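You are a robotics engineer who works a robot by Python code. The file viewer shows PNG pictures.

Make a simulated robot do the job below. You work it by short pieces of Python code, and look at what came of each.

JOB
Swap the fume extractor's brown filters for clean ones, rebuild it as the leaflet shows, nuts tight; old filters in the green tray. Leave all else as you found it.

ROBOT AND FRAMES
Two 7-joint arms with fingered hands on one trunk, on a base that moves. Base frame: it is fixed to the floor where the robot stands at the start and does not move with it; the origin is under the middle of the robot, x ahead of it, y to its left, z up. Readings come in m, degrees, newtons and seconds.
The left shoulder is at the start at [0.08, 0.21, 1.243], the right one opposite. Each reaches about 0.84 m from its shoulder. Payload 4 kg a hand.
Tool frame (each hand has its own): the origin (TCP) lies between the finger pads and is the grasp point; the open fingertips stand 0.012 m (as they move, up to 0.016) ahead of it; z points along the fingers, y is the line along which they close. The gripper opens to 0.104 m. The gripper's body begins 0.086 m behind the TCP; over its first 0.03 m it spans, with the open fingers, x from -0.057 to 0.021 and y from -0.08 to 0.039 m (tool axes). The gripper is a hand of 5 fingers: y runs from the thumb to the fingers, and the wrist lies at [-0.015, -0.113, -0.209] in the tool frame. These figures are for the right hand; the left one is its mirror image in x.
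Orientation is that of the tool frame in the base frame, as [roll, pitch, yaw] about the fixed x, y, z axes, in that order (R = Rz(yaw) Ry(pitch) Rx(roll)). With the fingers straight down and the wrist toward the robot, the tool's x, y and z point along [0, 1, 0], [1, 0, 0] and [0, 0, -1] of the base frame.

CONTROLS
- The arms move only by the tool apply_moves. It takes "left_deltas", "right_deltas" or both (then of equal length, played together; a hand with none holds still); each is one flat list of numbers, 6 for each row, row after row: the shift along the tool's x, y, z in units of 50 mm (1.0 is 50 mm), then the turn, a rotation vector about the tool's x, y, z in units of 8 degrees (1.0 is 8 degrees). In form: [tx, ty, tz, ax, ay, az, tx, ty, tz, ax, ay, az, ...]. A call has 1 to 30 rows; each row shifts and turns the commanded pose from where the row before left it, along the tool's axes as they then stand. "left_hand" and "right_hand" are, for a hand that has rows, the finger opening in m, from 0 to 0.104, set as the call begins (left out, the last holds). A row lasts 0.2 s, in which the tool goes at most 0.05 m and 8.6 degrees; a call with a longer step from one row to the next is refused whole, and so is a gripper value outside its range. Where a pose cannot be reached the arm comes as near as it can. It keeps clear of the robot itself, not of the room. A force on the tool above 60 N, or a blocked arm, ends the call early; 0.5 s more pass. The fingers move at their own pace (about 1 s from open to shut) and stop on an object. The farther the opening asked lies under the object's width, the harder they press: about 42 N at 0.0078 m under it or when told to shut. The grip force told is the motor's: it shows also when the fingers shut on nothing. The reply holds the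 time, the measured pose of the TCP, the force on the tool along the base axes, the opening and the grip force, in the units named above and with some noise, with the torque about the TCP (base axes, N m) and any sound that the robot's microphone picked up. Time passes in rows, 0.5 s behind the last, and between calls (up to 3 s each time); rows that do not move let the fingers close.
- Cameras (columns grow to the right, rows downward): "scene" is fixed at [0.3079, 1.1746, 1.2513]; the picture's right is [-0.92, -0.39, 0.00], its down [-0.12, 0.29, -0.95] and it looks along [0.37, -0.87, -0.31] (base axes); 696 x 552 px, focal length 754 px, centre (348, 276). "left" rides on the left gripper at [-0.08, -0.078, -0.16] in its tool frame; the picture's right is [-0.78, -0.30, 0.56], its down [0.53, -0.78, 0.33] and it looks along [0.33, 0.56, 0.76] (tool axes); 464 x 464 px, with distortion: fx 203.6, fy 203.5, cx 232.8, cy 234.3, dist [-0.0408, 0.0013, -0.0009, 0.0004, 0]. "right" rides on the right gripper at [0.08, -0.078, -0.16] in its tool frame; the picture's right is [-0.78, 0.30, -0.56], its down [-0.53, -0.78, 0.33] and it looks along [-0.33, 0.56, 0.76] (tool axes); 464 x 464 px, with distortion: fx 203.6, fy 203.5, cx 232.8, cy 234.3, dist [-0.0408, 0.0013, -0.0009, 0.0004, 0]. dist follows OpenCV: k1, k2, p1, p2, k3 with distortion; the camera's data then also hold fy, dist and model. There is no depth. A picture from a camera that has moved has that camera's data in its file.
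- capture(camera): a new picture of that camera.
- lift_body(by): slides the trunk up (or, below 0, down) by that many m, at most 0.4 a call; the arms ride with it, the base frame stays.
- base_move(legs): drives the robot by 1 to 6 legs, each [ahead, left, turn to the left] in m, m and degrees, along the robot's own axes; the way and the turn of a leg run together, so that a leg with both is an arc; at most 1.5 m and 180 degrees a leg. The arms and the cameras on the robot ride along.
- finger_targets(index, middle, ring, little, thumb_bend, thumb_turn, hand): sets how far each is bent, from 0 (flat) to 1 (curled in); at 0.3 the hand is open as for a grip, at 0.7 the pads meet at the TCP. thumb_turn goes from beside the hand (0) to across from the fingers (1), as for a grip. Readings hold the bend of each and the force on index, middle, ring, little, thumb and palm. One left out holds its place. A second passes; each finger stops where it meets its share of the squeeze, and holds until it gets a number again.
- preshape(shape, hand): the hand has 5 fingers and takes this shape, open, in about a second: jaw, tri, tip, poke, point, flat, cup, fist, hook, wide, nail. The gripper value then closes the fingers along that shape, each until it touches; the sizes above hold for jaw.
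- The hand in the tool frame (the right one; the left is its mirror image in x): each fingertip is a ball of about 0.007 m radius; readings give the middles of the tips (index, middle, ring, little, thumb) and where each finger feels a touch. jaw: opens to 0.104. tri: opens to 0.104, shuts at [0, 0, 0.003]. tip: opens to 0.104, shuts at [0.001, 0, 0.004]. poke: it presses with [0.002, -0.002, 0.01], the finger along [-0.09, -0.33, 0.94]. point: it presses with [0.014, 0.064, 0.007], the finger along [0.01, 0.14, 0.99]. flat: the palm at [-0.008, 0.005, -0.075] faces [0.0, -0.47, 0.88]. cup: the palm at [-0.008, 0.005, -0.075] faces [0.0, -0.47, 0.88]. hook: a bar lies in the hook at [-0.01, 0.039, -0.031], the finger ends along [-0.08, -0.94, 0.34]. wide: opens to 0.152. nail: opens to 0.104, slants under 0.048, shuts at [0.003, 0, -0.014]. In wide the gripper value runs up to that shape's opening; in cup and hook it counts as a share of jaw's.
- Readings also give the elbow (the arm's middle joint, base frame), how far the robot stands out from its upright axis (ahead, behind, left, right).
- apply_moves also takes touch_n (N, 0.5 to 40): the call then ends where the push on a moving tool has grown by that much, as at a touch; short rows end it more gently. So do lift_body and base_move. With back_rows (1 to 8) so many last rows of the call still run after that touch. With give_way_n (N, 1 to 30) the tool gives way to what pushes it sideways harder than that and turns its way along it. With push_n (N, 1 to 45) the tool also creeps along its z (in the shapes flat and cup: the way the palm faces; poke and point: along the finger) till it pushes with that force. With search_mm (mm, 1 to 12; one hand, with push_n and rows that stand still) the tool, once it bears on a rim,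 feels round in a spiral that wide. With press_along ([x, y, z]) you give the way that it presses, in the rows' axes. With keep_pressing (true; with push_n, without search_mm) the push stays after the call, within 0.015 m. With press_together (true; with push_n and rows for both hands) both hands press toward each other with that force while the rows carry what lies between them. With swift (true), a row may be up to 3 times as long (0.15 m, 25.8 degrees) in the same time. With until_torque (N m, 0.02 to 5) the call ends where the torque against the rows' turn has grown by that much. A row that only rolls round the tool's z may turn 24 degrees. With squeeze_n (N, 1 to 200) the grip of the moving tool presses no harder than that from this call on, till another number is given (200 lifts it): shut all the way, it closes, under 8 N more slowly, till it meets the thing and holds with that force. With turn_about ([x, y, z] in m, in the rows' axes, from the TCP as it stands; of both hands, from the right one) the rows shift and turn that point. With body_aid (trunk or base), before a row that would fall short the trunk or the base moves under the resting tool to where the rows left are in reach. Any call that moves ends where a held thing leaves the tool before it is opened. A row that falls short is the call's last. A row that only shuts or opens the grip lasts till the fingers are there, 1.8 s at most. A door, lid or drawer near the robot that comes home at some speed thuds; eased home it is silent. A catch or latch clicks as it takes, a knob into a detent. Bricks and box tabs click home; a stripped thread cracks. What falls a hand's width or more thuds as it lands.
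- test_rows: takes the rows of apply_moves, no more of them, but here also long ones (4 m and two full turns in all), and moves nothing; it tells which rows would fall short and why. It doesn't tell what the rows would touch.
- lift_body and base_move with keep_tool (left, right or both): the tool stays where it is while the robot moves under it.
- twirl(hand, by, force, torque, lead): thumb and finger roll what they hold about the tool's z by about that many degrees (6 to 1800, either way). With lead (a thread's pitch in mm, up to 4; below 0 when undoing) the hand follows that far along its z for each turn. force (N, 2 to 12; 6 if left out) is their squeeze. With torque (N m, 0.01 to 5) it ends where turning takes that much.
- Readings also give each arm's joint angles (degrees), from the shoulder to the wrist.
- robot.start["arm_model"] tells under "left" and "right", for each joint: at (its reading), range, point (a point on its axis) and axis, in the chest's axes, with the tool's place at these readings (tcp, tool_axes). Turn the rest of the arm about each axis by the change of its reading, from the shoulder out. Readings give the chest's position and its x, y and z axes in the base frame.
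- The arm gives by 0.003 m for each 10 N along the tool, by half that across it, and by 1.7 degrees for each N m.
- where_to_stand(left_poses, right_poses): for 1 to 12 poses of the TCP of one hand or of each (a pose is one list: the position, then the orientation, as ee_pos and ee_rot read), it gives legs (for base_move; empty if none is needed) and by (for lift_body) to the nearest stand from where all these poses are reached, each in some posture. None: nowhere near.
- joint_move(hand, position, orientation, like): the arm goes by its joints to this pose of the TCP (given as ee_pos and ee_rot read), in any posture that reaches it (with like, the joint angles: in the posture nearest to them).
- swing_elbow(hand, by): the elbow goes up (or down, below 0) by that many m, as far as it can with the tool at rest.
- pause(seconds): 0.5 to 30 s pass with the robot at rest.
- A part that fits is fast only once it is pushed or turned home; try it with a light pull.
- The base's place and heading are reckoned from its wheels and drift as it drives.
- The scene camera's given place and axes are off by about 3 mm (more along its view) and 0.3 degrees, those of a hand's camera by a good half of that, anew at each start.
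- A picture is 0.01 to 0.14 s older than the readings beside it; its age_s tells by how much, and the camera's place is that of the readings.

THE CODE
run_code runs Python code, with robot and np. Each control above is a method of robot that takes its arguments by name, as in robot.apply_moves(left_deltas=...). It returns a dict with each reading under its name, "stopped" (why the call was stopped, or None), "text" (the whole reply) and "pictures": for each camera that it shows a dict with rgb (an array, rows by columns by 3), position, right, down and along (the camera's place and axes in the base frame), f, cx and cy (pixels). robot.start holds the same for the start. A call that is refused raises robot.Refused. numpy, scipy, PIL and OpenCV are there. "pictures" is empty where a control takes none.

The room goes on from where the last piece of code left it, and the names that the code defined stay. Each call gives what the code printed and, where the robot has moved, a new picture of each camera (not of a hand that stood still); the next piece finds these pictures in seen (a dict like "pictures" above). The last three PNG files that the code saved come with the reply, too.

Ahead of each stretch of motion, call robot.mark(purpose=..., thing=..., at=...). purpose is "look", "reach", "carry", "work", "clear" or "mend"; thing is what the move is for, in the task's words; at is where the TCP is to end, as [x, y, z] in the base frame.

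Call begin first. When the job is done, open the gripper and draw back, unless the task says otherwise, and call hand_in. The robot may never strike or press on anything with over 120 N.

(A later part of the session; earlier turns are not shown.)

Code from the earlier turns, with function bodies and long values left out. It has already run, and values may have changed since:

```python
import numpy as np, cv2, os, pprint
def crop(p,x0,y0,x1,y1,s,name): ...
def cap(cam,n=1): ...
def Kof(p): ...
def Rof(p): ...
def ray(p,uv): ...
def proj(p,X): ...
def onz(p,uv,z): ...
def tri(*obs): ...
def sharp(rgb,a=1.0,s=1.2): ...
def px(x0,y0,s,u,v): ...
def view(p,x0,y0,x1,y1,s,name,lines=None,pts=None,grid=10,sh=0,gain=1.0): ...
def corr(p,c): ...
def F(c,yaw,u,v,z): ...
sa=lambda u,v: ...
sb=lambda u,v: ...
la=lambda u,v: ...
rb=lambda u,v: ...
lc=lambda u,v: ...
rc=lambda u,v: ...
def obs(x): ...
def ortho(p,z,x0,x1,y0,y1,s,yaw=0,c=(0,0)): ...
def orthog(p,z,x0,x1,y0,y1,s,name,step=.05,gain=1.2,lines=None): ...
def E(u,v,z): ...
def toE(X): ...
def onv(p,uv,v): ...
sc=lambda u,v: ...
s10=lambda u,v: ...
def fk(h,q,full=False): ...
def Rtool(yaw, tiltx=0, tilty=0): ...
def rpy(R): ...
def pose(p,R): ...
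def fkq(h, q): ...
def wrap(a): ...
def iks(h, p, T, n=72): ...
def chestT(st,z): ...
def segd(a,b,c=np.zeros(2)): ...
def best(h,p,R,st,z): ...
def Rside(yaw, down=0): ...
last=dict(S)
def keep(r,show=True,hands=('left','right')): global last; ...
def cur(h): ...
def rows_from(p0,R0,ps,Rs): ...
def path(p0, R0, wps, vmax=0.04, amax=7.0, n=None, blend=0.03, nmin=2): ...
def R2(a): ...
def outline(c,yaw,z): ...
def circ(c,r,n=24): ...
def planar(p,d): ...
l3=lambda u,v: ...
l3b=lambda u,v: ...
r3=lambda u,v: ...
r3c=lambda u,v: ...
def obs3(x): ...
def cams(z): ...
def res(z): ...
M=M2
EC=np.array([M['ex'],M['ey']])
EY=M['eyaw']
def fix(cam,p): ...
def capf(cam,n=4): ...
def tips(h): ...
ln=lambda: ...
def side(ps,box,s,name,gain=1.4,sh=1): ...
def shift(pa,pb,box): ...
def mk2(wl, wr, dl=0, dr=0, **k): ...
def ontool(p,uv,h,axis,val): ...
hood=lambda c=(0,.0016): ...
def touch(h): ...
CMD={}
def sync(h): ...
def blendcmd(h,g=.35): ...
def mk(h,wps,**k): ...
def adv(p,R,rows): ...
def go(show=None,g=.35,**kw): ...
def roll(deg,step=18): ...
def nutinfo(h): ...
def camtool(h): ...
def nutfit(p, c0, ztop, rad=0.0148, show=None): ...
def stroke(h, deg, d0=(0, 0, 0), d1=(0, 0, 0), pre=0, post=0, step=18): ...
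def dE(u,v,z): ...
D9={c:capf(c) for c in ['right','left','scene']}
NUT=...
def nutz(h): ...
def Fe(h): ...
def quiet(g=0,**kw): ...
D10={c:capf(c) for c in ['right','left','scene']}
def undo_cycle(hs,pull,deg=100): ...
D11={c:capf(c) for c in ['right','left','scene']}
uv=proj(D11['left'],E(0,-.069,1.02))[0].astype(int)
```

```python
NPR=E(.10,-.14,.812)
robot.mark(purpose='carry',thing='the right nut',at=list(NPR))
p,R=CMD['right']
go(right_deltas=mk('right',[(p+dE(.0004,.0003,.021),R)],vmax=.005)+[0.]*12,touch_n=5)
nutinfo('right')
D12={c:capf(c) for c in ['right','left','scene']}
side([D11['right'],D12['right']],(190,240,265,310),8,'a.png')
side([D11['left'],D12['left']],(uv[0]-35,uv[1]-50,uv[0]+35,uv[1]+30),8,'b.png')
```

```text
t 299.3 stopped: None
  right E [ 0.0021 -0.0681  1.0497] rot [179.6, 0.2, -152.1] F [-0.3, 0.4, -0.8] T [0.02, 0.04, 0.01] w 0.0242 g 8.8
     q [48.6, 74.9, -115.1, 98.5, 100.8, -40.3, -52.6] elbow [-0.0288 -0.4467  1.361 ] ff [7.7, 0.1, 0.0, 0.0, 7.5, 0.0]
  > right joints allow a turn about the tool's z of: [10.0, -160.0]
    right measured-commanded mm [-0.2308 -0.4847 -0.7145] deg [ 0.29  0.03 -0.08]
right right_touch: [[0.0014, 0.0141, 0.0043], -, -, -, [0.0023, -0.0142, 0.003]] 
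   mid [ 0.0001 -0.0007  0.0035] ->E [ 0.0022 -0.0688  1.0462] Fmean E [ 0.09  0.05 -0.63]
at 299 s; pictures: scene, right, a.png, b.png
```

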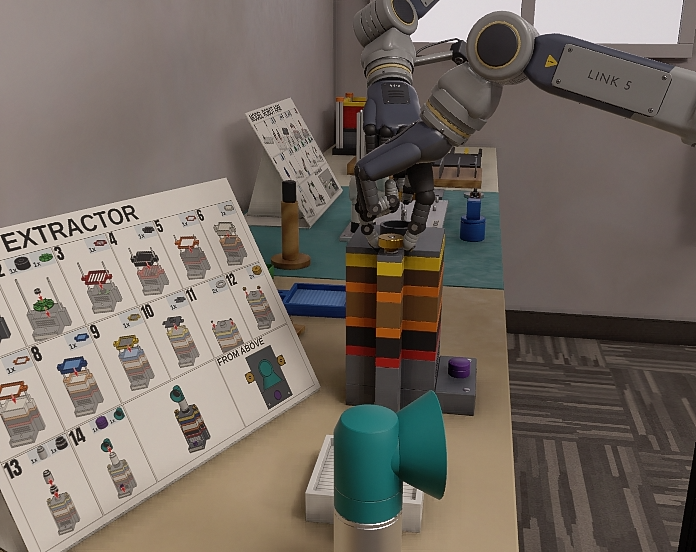

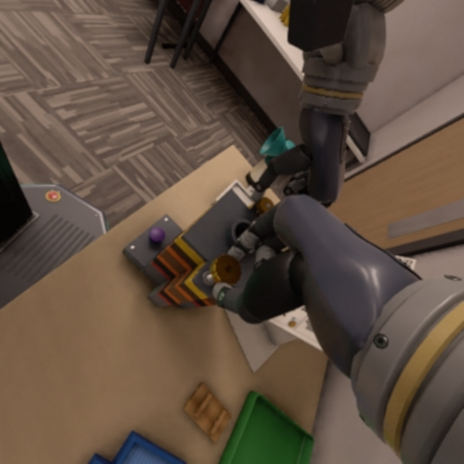

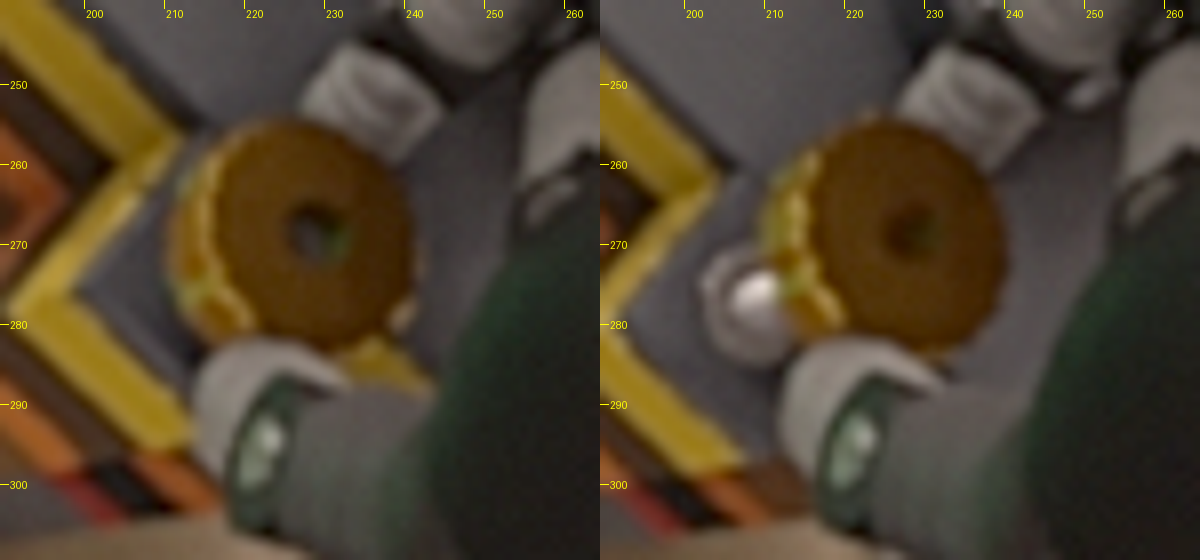

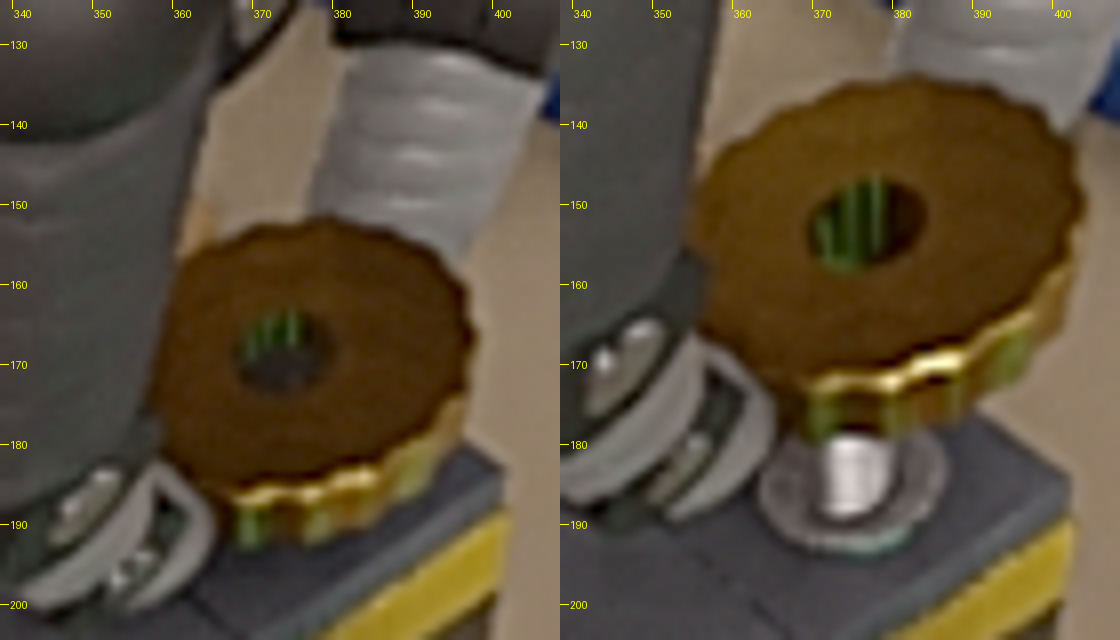

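```python
NPR=E(.10,-.145,.812);RNP=Rtool(70)
rr=mk('right',[(E(.05,-.135,1.045),Rtool(88)),(NPR+[0,0,.10],RNP),(NPR+[0,0,.012],RNP)],vmax=.032,blend=.025)
rl=stroke('left',100,(0,0,0),E(*NUT['left']['c'],nutz('left'))-CMD['left'][0],pre=3,step=21);rl+=[0.]*(len(rr)-len(rl))
print(robot.test_rows(left_deltas=rl,right_deltas=rr)['text'].split('\n')[0])
robot.mark(purpose='carry',thing='the right nut',at=list(NPR))
go(left_deltas=rl,right_deltas=rr,left_hand=.037,g=.25)
go(right_deltas=mk('right',[(NPR-[0,0,.006],RNP)],vmax=.003),touch_n=2)
nutinfo('right')
D13={c:capf(c) for c in ['right','left','scene']}
view(D13['right'],190,235,270,310,10,'a.png',gain=1.3,sh=1)
```

```text
every row is in reach
t 302.5 stopped: None
  left E [0.0024 0.0692 1.0217] rot [-179.5, -0.1, -2.0] F [0.4, -0.1, 0.5] T [-0.02, 0.0, -0.02] w 0.0381 g 0.0
     q [31.1, 45.9, -74.6, 74.5, 80.0, -85.0, -83.9] elbow [-0.2303  0.304   1.2204] ff [0.0, 0.0, 0.0, 0.0, 0.0, 0.0]
  right E [ 0.1028 -0.1457  0.8236] rot [-179.9, 0.3, 173.1] F [0.1, 0.5, -1.2] T [-0.02, 0.01, 0.0] w 0.0244 g 9.1
     q [52.3, 43.1, -111.5, 52.7, 104.6, -25.8, -73.7] elbow [-0.1051 -0.4112  1.2204] ff [7.3, 0.0, 0.0, 0.0, 7.2, 0.1]
  > left joints allow a turn about the tool's z of: [110.0, -220.0]
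  > right joints allow a turn about the tool's z of: [10.0, -60.0]
    left measured-commanded mm [ 0.8104 -1.8695 -1.3833] deg [ 0.36 -0.04 -0.09]
    right measured-commanded mm [ 2.8137 -0.7403 -0.4   ] deg [-0.14 -0.29  0.19]
t 304.4 stopped: stopped in row 7 (right hand): the force on the tool changed by as much as was asked; the commanded pose now lies on the row's line, as far along as the tool got
  right E [ 0.0994 -0.1468  0.8128] rot [180.0, 0.1, 172.7] F [0.2, 0.5, 1.4] T [-0.05, 0.03, 0.01] w 0.0245 g 9.3
     q [51.5, 40.8, -109.0, 49.6, 105.3, -26.5, -77.1] elbow [-0.1124 -0.4043  1.2112] ff [7.6, 0.0, 0.0, 0.0, 7.6, 0.1]
  > right joints allow a turn about the tool's z of: [10.0, -50.0]
  > stopped in row 7 (right hand): the force on the tool changed by as much as was asked; the commanded pose now lies on the row's line, as far along as the tool got
right right_touch: [[0.0015, 0.0139, 0.0042], -, -, -, [0.0008, -0.0149, 0.0036]] 
   mid [-0.0008 -0.001   0.0034] ->E [ 0.0997 -0.148   0.8095] Fmean E [ 0.09  0.05 -0.63]
at 304 s; pictures: scene, right, left, a.png
```

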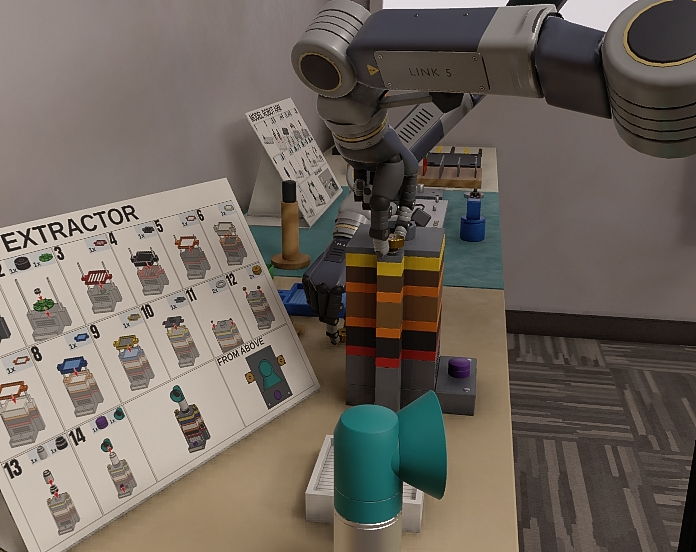

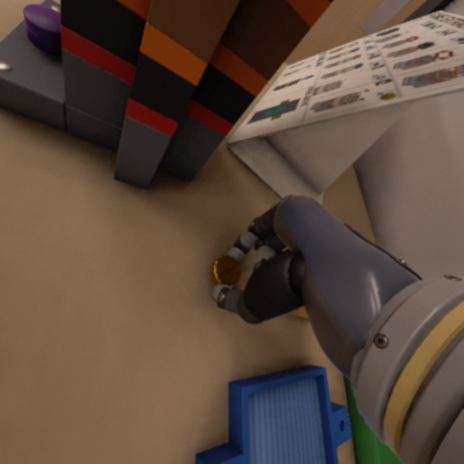

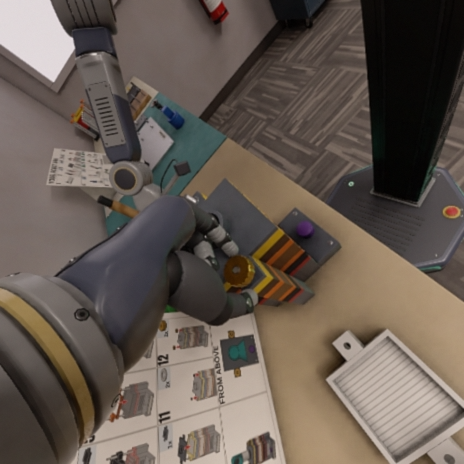

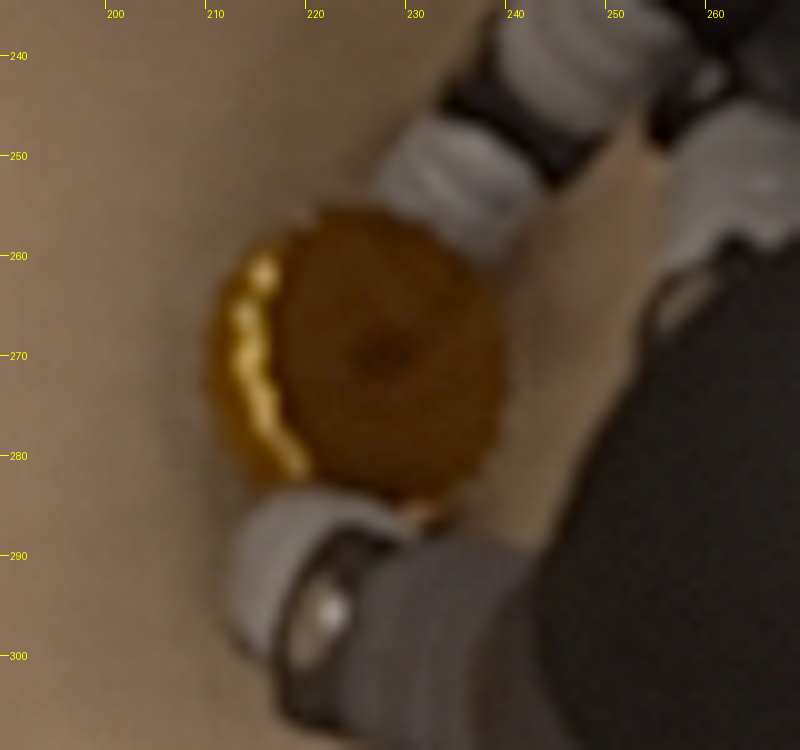

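```python
NPR_pose=cur('right')
p,R=CMD['right']
rr=[0.]*12+mk('right',[(p+[0,0,.10],R),(E(.04,-.165,1.03),Rtool(40)),(E(0,-.165,1.08),Rtool(10))],vmax=.038,blend=.025)
rl=stroke('left',-140,(0,0,0),(0,0,.0005),pre=3);n=max(len(rl),len(rr));rl+=[0.]*(n-len(rl));rr+=[0.]*(n-len(rr))
t=robot.test_rows(left_deltas=rl,right_deltas=rr)['text'].split('\n')[0];print(t)
assert t.startswith('every')
robot.mark(purpose='work',thing='undo the left nut',at=list(E(*NUT['left']['c'],nutz('left'))))
go(left_deltas=rl,right_deltas=rr,left_hand=0.,right_hand=.045,squeeze_n=9,g=.15);NUT['left']['deg']+=140
print(Fe('left'))
for i in range(3):
    o=undo_cycle(['left'],{},deg=140)
    if o: print('->',o);break
D14={c:capf(c) for c in ['right','left','scene']}
view(D14['left'],200,240,265,310,9,'a.png',gain=1.3,sh=1)
view(D14['scene'],350,180,450,270,9,'b.png',gain=1.4)
```

```text
every row is in reach
t 308.8 stopped: None
  left E [0.0026 0.0707 1.0237] rot [179.2, -0.1, 138.1] F [-3.2, -0.4, 0.4] T [-0.03, 0.03, -0.03] w 0.0262 g 8.6
     q [78.5, -12.0, -109.4, 100.7, -39.9, -79.0, 48.3] elbow [-0.3794  0.0793  1.1382] ff [6.4, 0.0, 0.0, 0.1, 8.2, 0.1]
  right E [ 0.0018 -0.1631  1.0789] rot [179.9, 0.2, 113.1] F [0.2, 0.7, -0.3] T [0.01, 0.0, 0.0] w 0.0453 g 0.1
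     q [89.8, 38.5, -124.5, 129.2, 2.1, -80.1, 52.5] elbow [-0.2273 -0.462   1.2072] ff [0.1, 0.0, 0.0, 0.1, 0.0, 0.0]
  > left joints allow a turn about the tool's z of: [250.0, -80.0]
  > right joints allow a turn about the tool's z of: [120.0, -250.0]
    left measured-commanded mm [0.8455 0.0823 0.4625] deg [ 0.43 -0.38  0.03]
    right measured-commanded mm [ 1.7793  1.897  -1.1   ] deg [-0.15 -0.17  0.19]
[-2.8462  0.6525  0.06  ]
 t 315.7 left deg 880 E [0.0023 0.0689 1.024 ] dz 0.8 chest 1.4325 1.4324 F [-2.8  0.7  0.1] ff [7.  8.7]
 t 322.8 left deg 1020 E [0.0019 0.0707 1.0244] dz -0.3 chest 1.4327 1.4340 F [-2.8  0.7  0.1] ff [6.9 8. ]
 t 329.1 left deg 1160 E [0.0031 0.0707 1.0256] dz 1.1 chest 1.4333 1.4322 F [-2.8  0.7  0.1] ff [6.4 9.2]
at 329 s; pictures: scene, right, left, a.png, b.png
```

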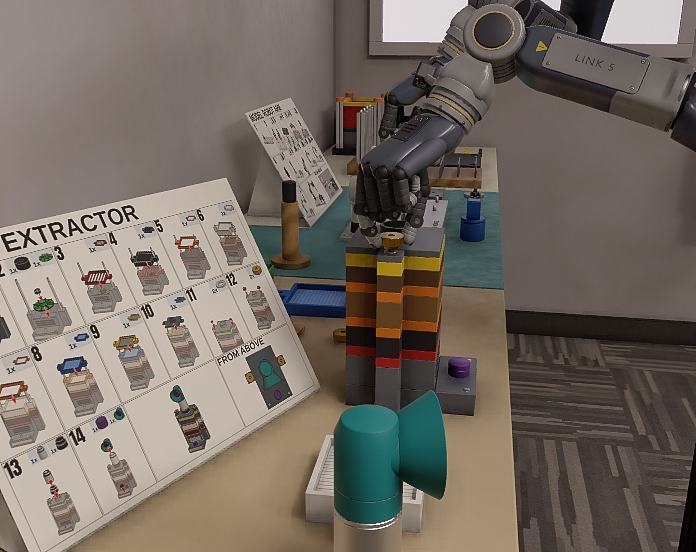

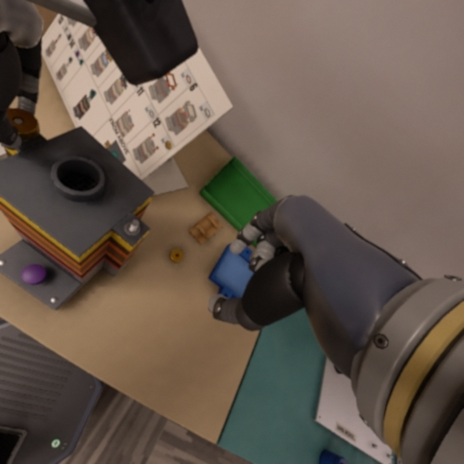

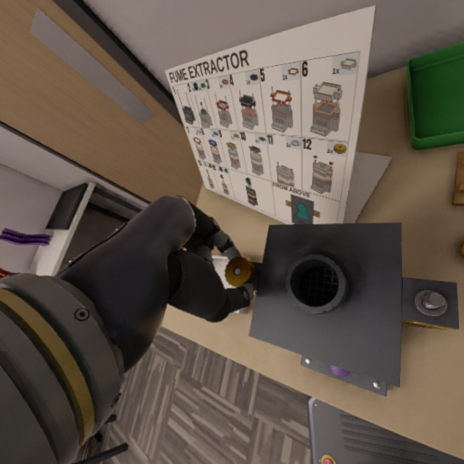

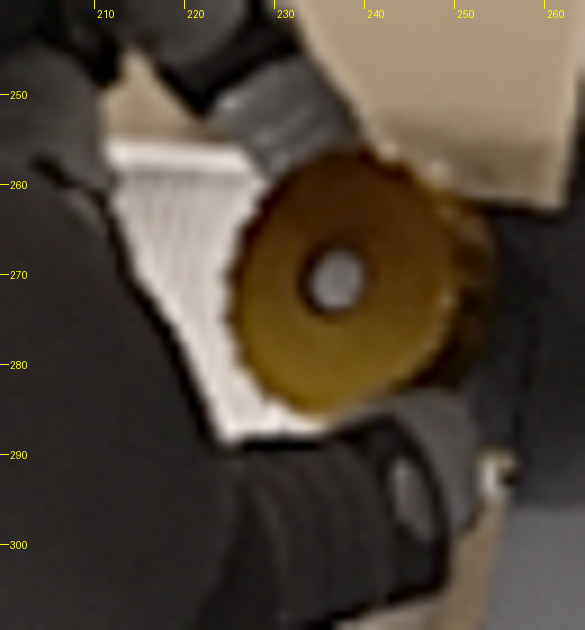

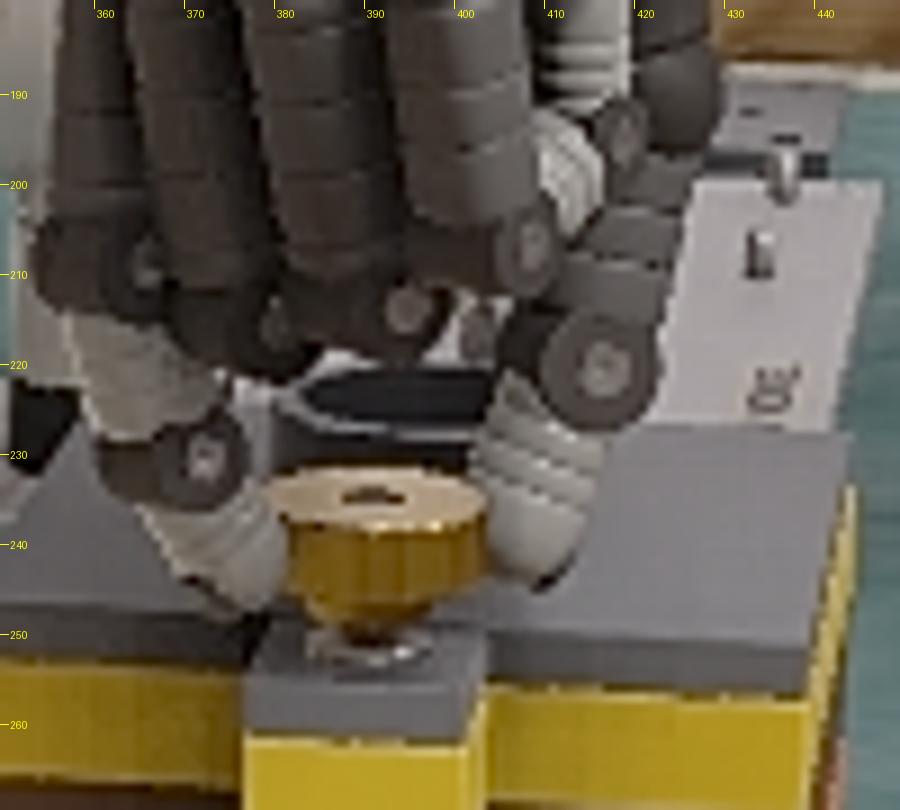

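```python
NUT['left']['c']=np.array([.0011,.0711])
o=undo_cycle(['left'],{},deg=140)
o=undo_cycle(['left'],{'left':.003},deg=140)
if not o: o=undo_cycle(['left'],{'left':.003},deg=140)
print(o);nutinfo('left')
D15={c:capf(c) for c in ['right','left','scene']}
view(D15['left'],200,240,265,310,9,'a.png',gain=1.3,sh=1)
view(D15['scene'],350,180,450,270,9,'b.png',gain=1.4)
view(D15['left'],160,0,400,240,5,'c.png',gain=1.0,sh=1,grid=0)
```

```text
t 335.8 left deg 1300 E [0.0017 0.0718 1.025 ] dz -0.3 chest 1.4323 1.4336 F [-2.8  0.7  0.1] ff [4.9 3.8]
 t 342.4 left deg 1440 E [0.0037 0.0709 1.0279] dz 2.8 chest 1.4332 1.4330 F [ 0.2  0.8 -4.2] ff [8.1 8.3]
Traceback (most recent call last):
  File "code50", line 5, in <module>
    if not o: o=undo_cycle(['left'],{'left':.003},deg=140)
                ~~~~~~~~~~^^^^^^^^^^^^^^^^^^^^^^^^^^^^^^^^
  File "code46", line 7, in undo_cycle
    r=quiet(g=.15,**kw)
  File "code45", line 8, in quiet
    r=robot.apply_moves(**kw);keep(r,show=False)
Refused: row 9 steps farther than a row can; nothing moved
at 342 s; pictures: scene
```

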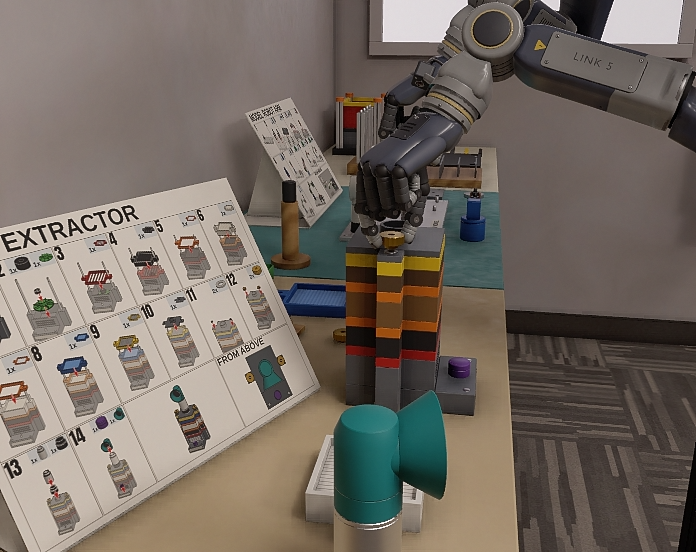

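```python
def roll(deg,step=18):
    e=min(7.5,abs(deg)/3);n=int(np.ceil((abs(deg)-2*e)/step));v=np.r_[e,[(abs(deg)-2*e)/n]*n,e]*np.sign(deg)
    return [x for a in v for x in (0.,0.,0.,0.,0.,float(a/8))]
o=undo_cycle(['left'],{'left':.003},deg=140)
print(o);nutinfo('left')
D15={c:capf(c) for c in ['right','left','scene']}
view(D15['left'],200,240,265,310,9,'a.png',gain=1.3,sh=1)
view(D15['scene'],350,180,450,270,9,'b.png',gain=1.4)
view(D15['left'],160,0,400,240,5,'c.png',gain=1.0,sh=1,grid=0)
```

```text
t 350.1 left deg 1580 E [0.002  0.0709 1.0297] dz 2.3 chest 1.4331 1.4330 F [ 2.6  0.1 -0.2] ff [9.2 7.4]
['left']
left left_touch: [[0.0014, 0.0151, 0.0046], -, -, -, [0.0002, -0.0153, 0.0028]] 
   mid [-0.0008  0.      0.0033] ->E [0.0024 0.0703 1.0264] Fmean E [ 2.61  0.14 -0.21]
at 350 s; pictures: scene, a.png, b.png, c.png
```

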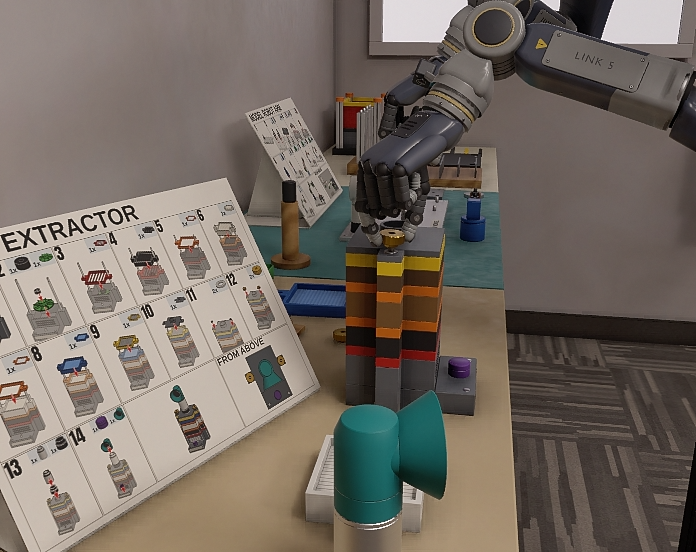

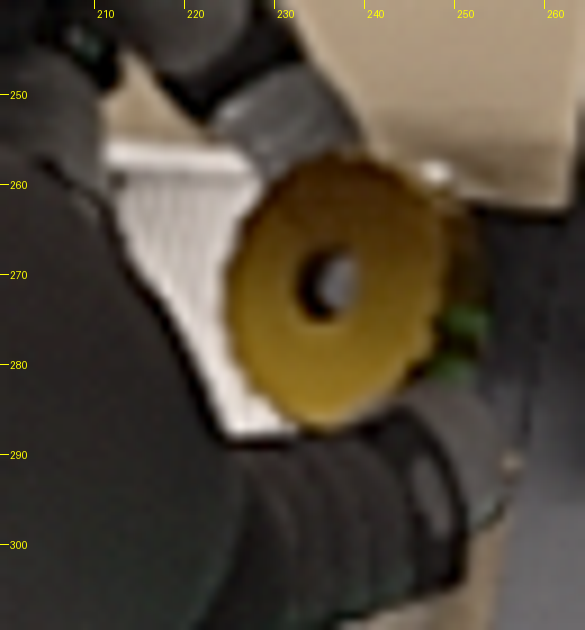

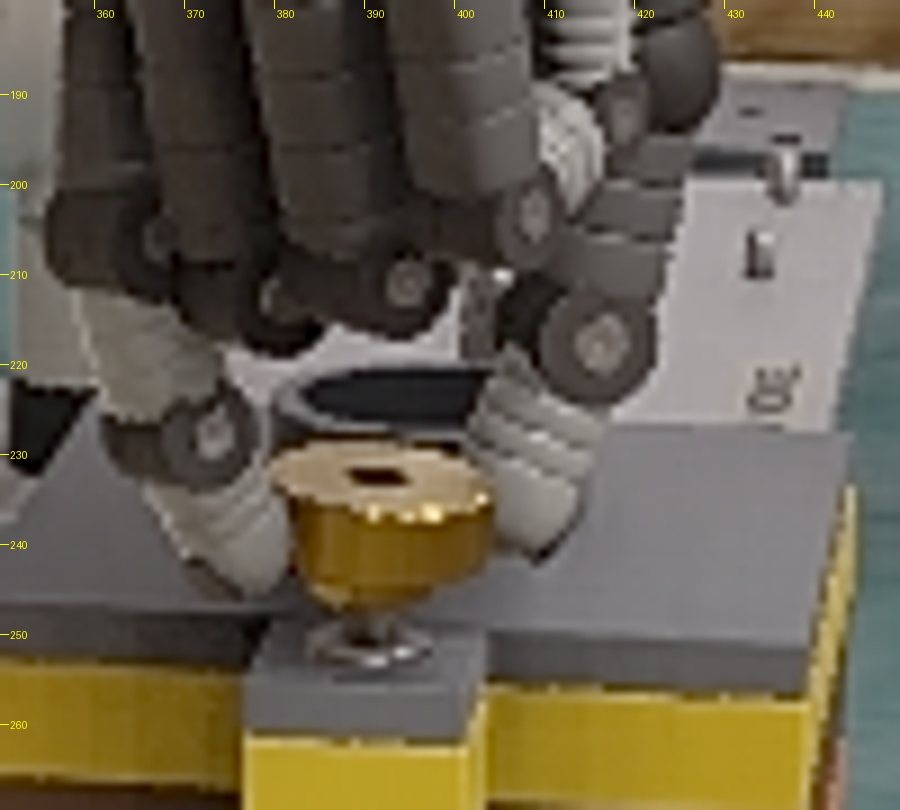

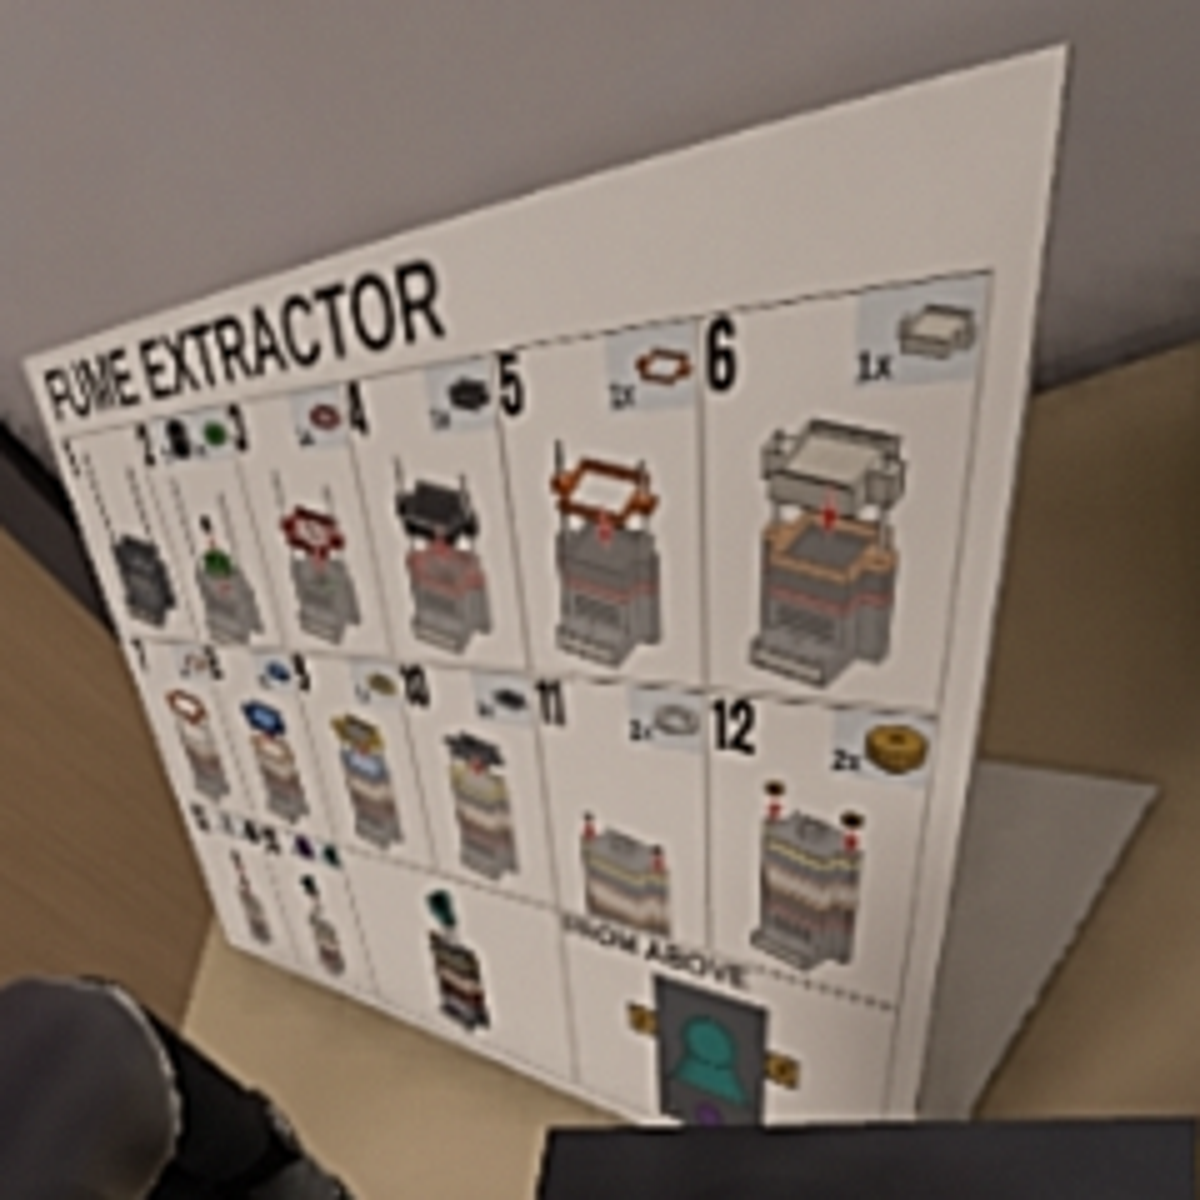

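```python
NPL=E(-.095,.125,.812);RNPL=Rtool(-20)
robot.mark(purpose='carry',thing='the left nut',at=list(NPL))
p,R=CMD['left']
go(left_deltas=mk('left',[(p+dE(.0008,0,.021),R)],vmax=.005),touch_n=5)
print(touch('left'),last['left_gripper_width'])
robot.mark(purpose='reach',thing='the lid',at=list(E(0,0,1.003)))
keep(robot.preshape(shape='wide',hand='right'),hands=['right'])
print(np.array(last['right_fingertips']),last['right_bend'])
D16={c:capf(c) for c in ['right','left','scene']}
view(D16['scene'],350,180,450,270,9,'b.png',gain=1.4)
view(D16['left'],220,200,464,400,4.5,'a.png',gain=1.4,sh=1,lines=[outline(EC,EY,M['zlid'])])
```

```text
t 351.8 stopped: None
  left E [0.0009 0.0717 1.0509] rot [179.6, -0.2, 137.8] F [-0.2, 0.2, -0.7] T [0.01, -0.01, -0.02] w 0.0241 g 4.4
     q [80.8, -16.1, -110.0, 104.5, -42.0, -82.0, 42.5] elbow [-0.3731  0.0608  1.1449] ff [4.0, 0.0, 0.1, 0.0, 4.0, 0.0]
  > left joints allow a turn about the tool's z of: [80.0, -80.0]
    left measured-commanded mm [-0.986   0.6171  0.69  ] deg [-0.08  0.16 -0.18]
left_touch: [[0.0004, 0.0134, 0.0039], -, -, -, [0.0017, -0.0164, 0.0037]] 0.0241
t 352.7 stopped: None
  right E [ 0.0021 -0.1646  1.0781] rot [180.0, 0.2, 113.2] F [-0.5, 0.0, -1.1] T [0.02, -0.06, 0.03] w 0.1504 g 0.0
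     q [89.8, 38.5, -124.6, 129.4, 2.2, -80.2, 52.5] elbow [-0.2277 -0.4602  1.2037] ff [0.1, 0.0, 0.0, 0.1, 0.0, 0.0]
[[ 0.0059  0.0824 -0.0139]
 [-0.0114  0.0783 -0.0116]
 [-0.0277  0.0733 -0.0114]
 [-0.0468  0.0686 -0.0291]
 [-0.0005 -0.0832 -0.0145]] [0.15, 0.19, 0.21, 0.14, 0.0, 1.0]
at 353 s; pictures: scene, right, left, b.png, a.png
```

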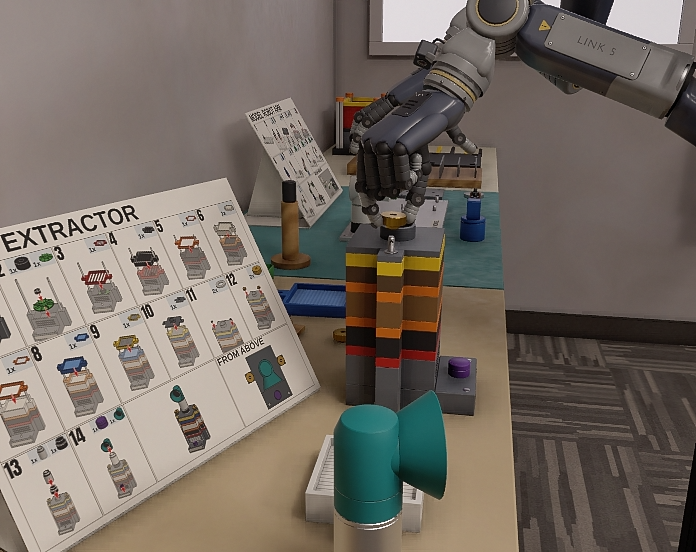

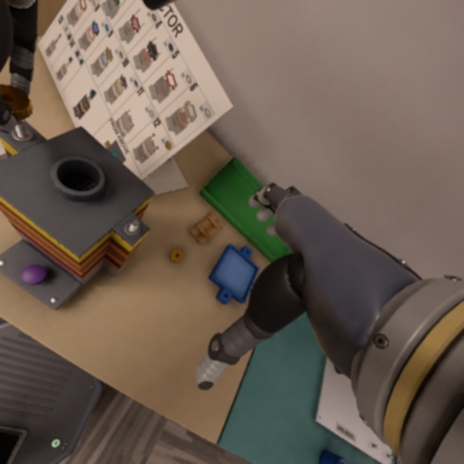

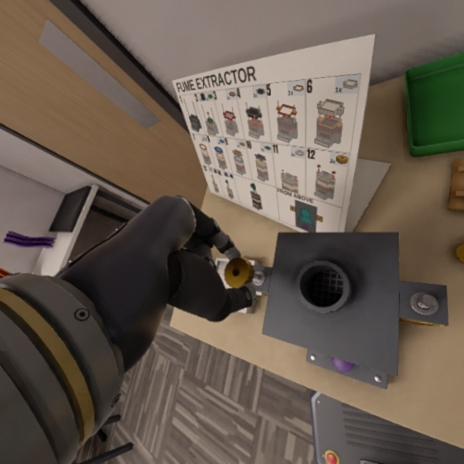

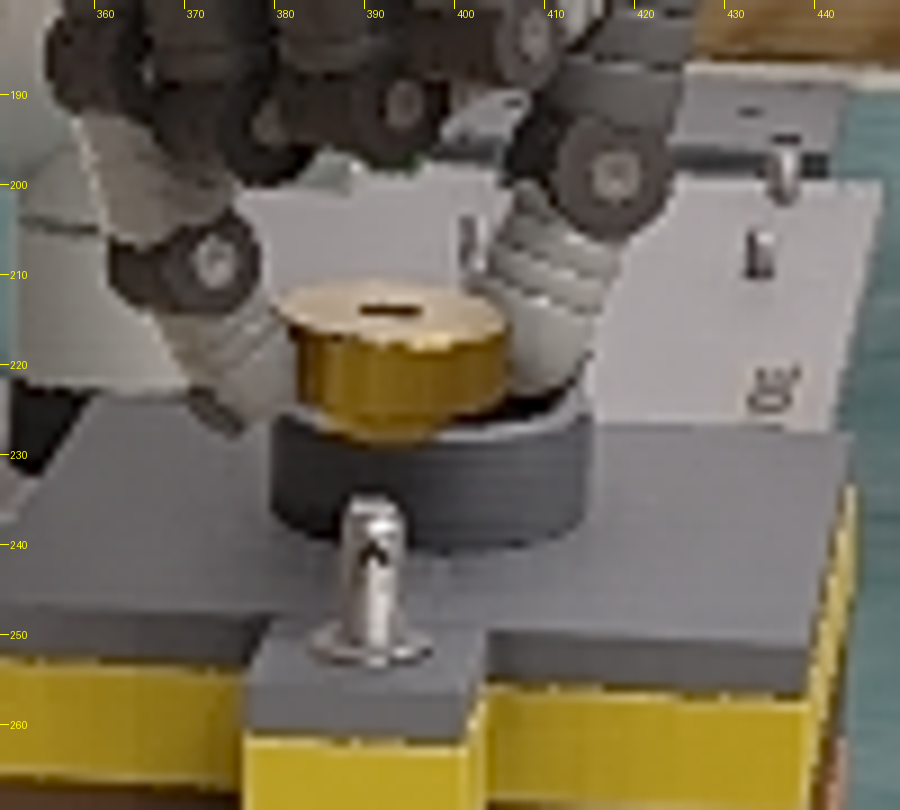

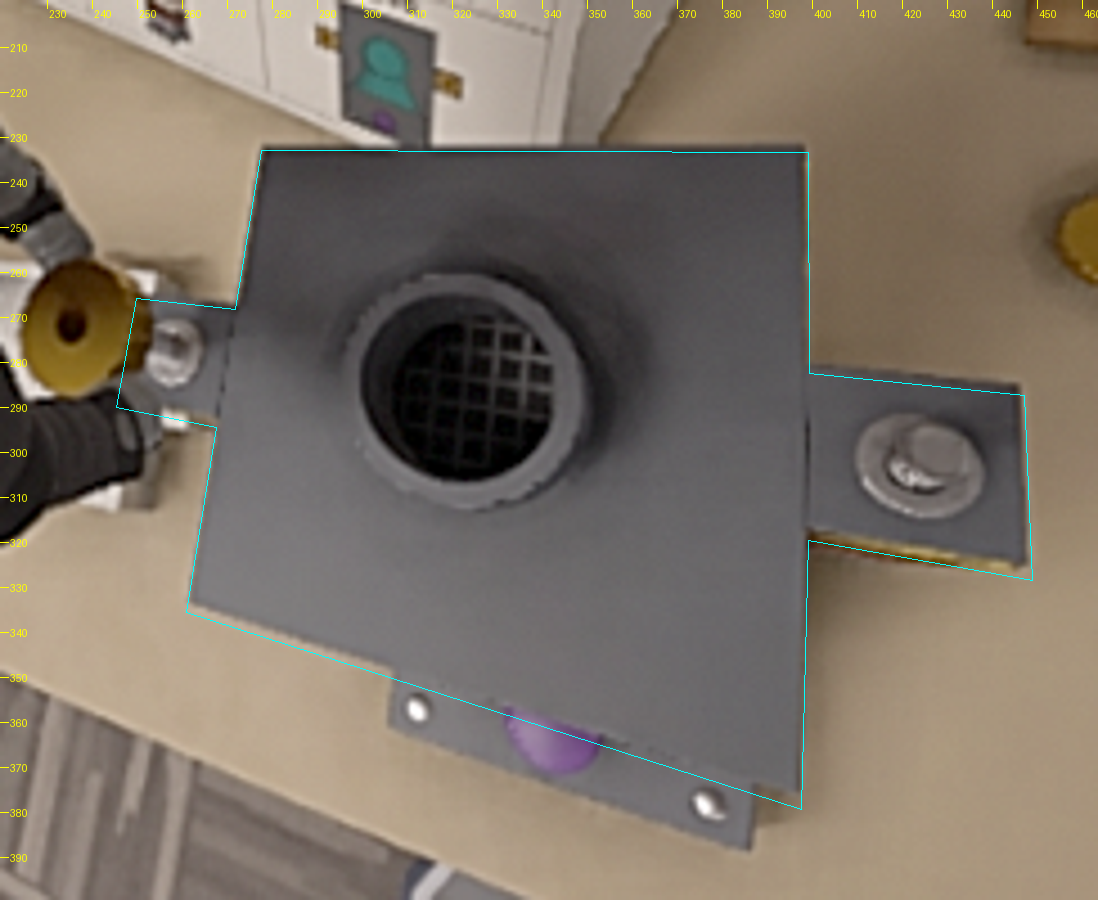

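```python
NPL=E(-.095,.128,.812);RNPL=Rtool(-10)
PC=np.array([.002,.0015])   # stack centre as the hands feel it
p,R=CMD['left']
mv=mk2([(p+[0,0,.012],R),(E(-.085,.135,1.04),Rtool(-5)),(NPL+[0,0,.105],RNPL)],[(E(PC[0],PC[1]+.004,1.115),Rtool(0))],dr=5,vmax=.03,blend=.025)
t=robot.test_rows(**mv)['text'].split('\n')[0];print(t);assert t.startswith('every')
robot.mark(purpose='carry',thing='the left nut',at=list(NPL))
go(**mv,right_hand=.126)
print(np.array(last['right_fingertips']),last['left_finger forces'])
def lift(by,**k):
    c0=last['chest position'][2];r=robot.lift_body(by=by,**k);keep(r)
    for h in ('left','right'):
        if k.get('keep_tool') in (h,'both'): continue
        if r['stopped']: sync(h)
        else:
            CMD[h]=(CMD[h][0]+[0,0,by],CMD[h][1]);print('   ',h,'measured-commanded mm',(toE(cur(h)[0])-toE(CMD[h][0]))*1e3);blendcmd(h,.4)
    print('chest',c0,'->',last['chest position'][2])
lift(-.09)
G1={c:capf(c) for c in ['right','left','scene']}
view(G1['right'],110,170,330,390,4.5,'a.png',gain=1.4,sh=1,lines=[outline(EC,EY,M['zlid'])],pts=tips('right'))
view(G1['scene'],320,130,480,290,6,'b.png',gain=1.4,pts=tips('right'))
```

```text
every row is in reach
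t 356.7 stopped: None
  left E [-0.0958  0.1293  0.9167] rot [-179.7, 0.2, 93.1] F [0.6, 0.5, -0.7] T [0.01, 0.01, -0.03] w 0.0234 g 4.4
     q [89.7, 42.2, -143.8, 102.6, -1.7, -38.0, 45.0] elbow [-0.4263  0.3455  1.2211] ff [3.5, 0.1, 0.0, 0.0, 3.5, 0.0]
  right E [0.001  0.0048 1.1141] rot [-179.8, 0.4, 103.0] F [0.3, -0.3, -0.1] T [-0.03, 0.02, 0.0] w 0.1253 g 0.0
     q [5.9, 29.0, -65.3, 109.2, -9.7, -110.4, 68.9] elbow [-0.1183 -0.2664  1.1666] ff [0.1, 0.1, 0.1, 0.0, 0.1, 0.1]
  > left joints allow a turn about the tool's z of: [40.0, -90.0]
  > right joints allow a turn about the tool's z of: [10.0, -260.0]
    left measured-commanded mm [-0.7527  1.2835 -0.3   ] deg [-0.22  0.29  0.19]
    right measured-commanded mm [-1.018  -0.6789 -0.9   ] deg [-0.43  0.11  0.09]
[[ 0.0059  0.0688 -0.0041]
 [-0.0116  0.0702 -0.0033]
 [-0.0277  0.0711 -0.0071]
 [-0.0435  0.0664 -0.0274]
 [ 0.0002 -0.0715 -0.0041]] [3.5, 0.1, 0.0, 0.0, 3.5, 0.0]
t 358.4 stopped: None
  left E [-0.0955  0.1295  0.8273] rot [-179.7, 0.3, 93.1] F [0.8, 0.1, -1.3] T [0.01, 0.0, 0.02] w 0.0234 g 3.6
     q [89.7, 42.4, -143.8, 102.6, -1.6, -38.0, 44.9] elbow [-0.4277  0.3454  1.1332] ff [3.6, 0.1, 0.0, 0.0, 3.4, 0.0]
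  right E [0.001  0.0052 1.0242] rot [-179.8, 0.3, 103.1] F [0.1, 0.0, 0.0] T [0.01, 0.01, 0.0] w 0.1253 g 0.0
     q [6.1, 29.1, -65.6, 109.3, -9.5, -110.4, 69.0] elbow [-0.1182 -0.2674  1.0766] ff [0.0, 0.0, 0.0, 0.0, 0.1, 0.1]
    left measured-commanded mm [-0.2273  1.082   0.405 ]
    right measured-commanded mm [-0.6698 -0.0291 -0.485 ]
chest 1.4319 -> 1.3428
at 358 s; pictures: scene, right, left, a.png, b.png
```

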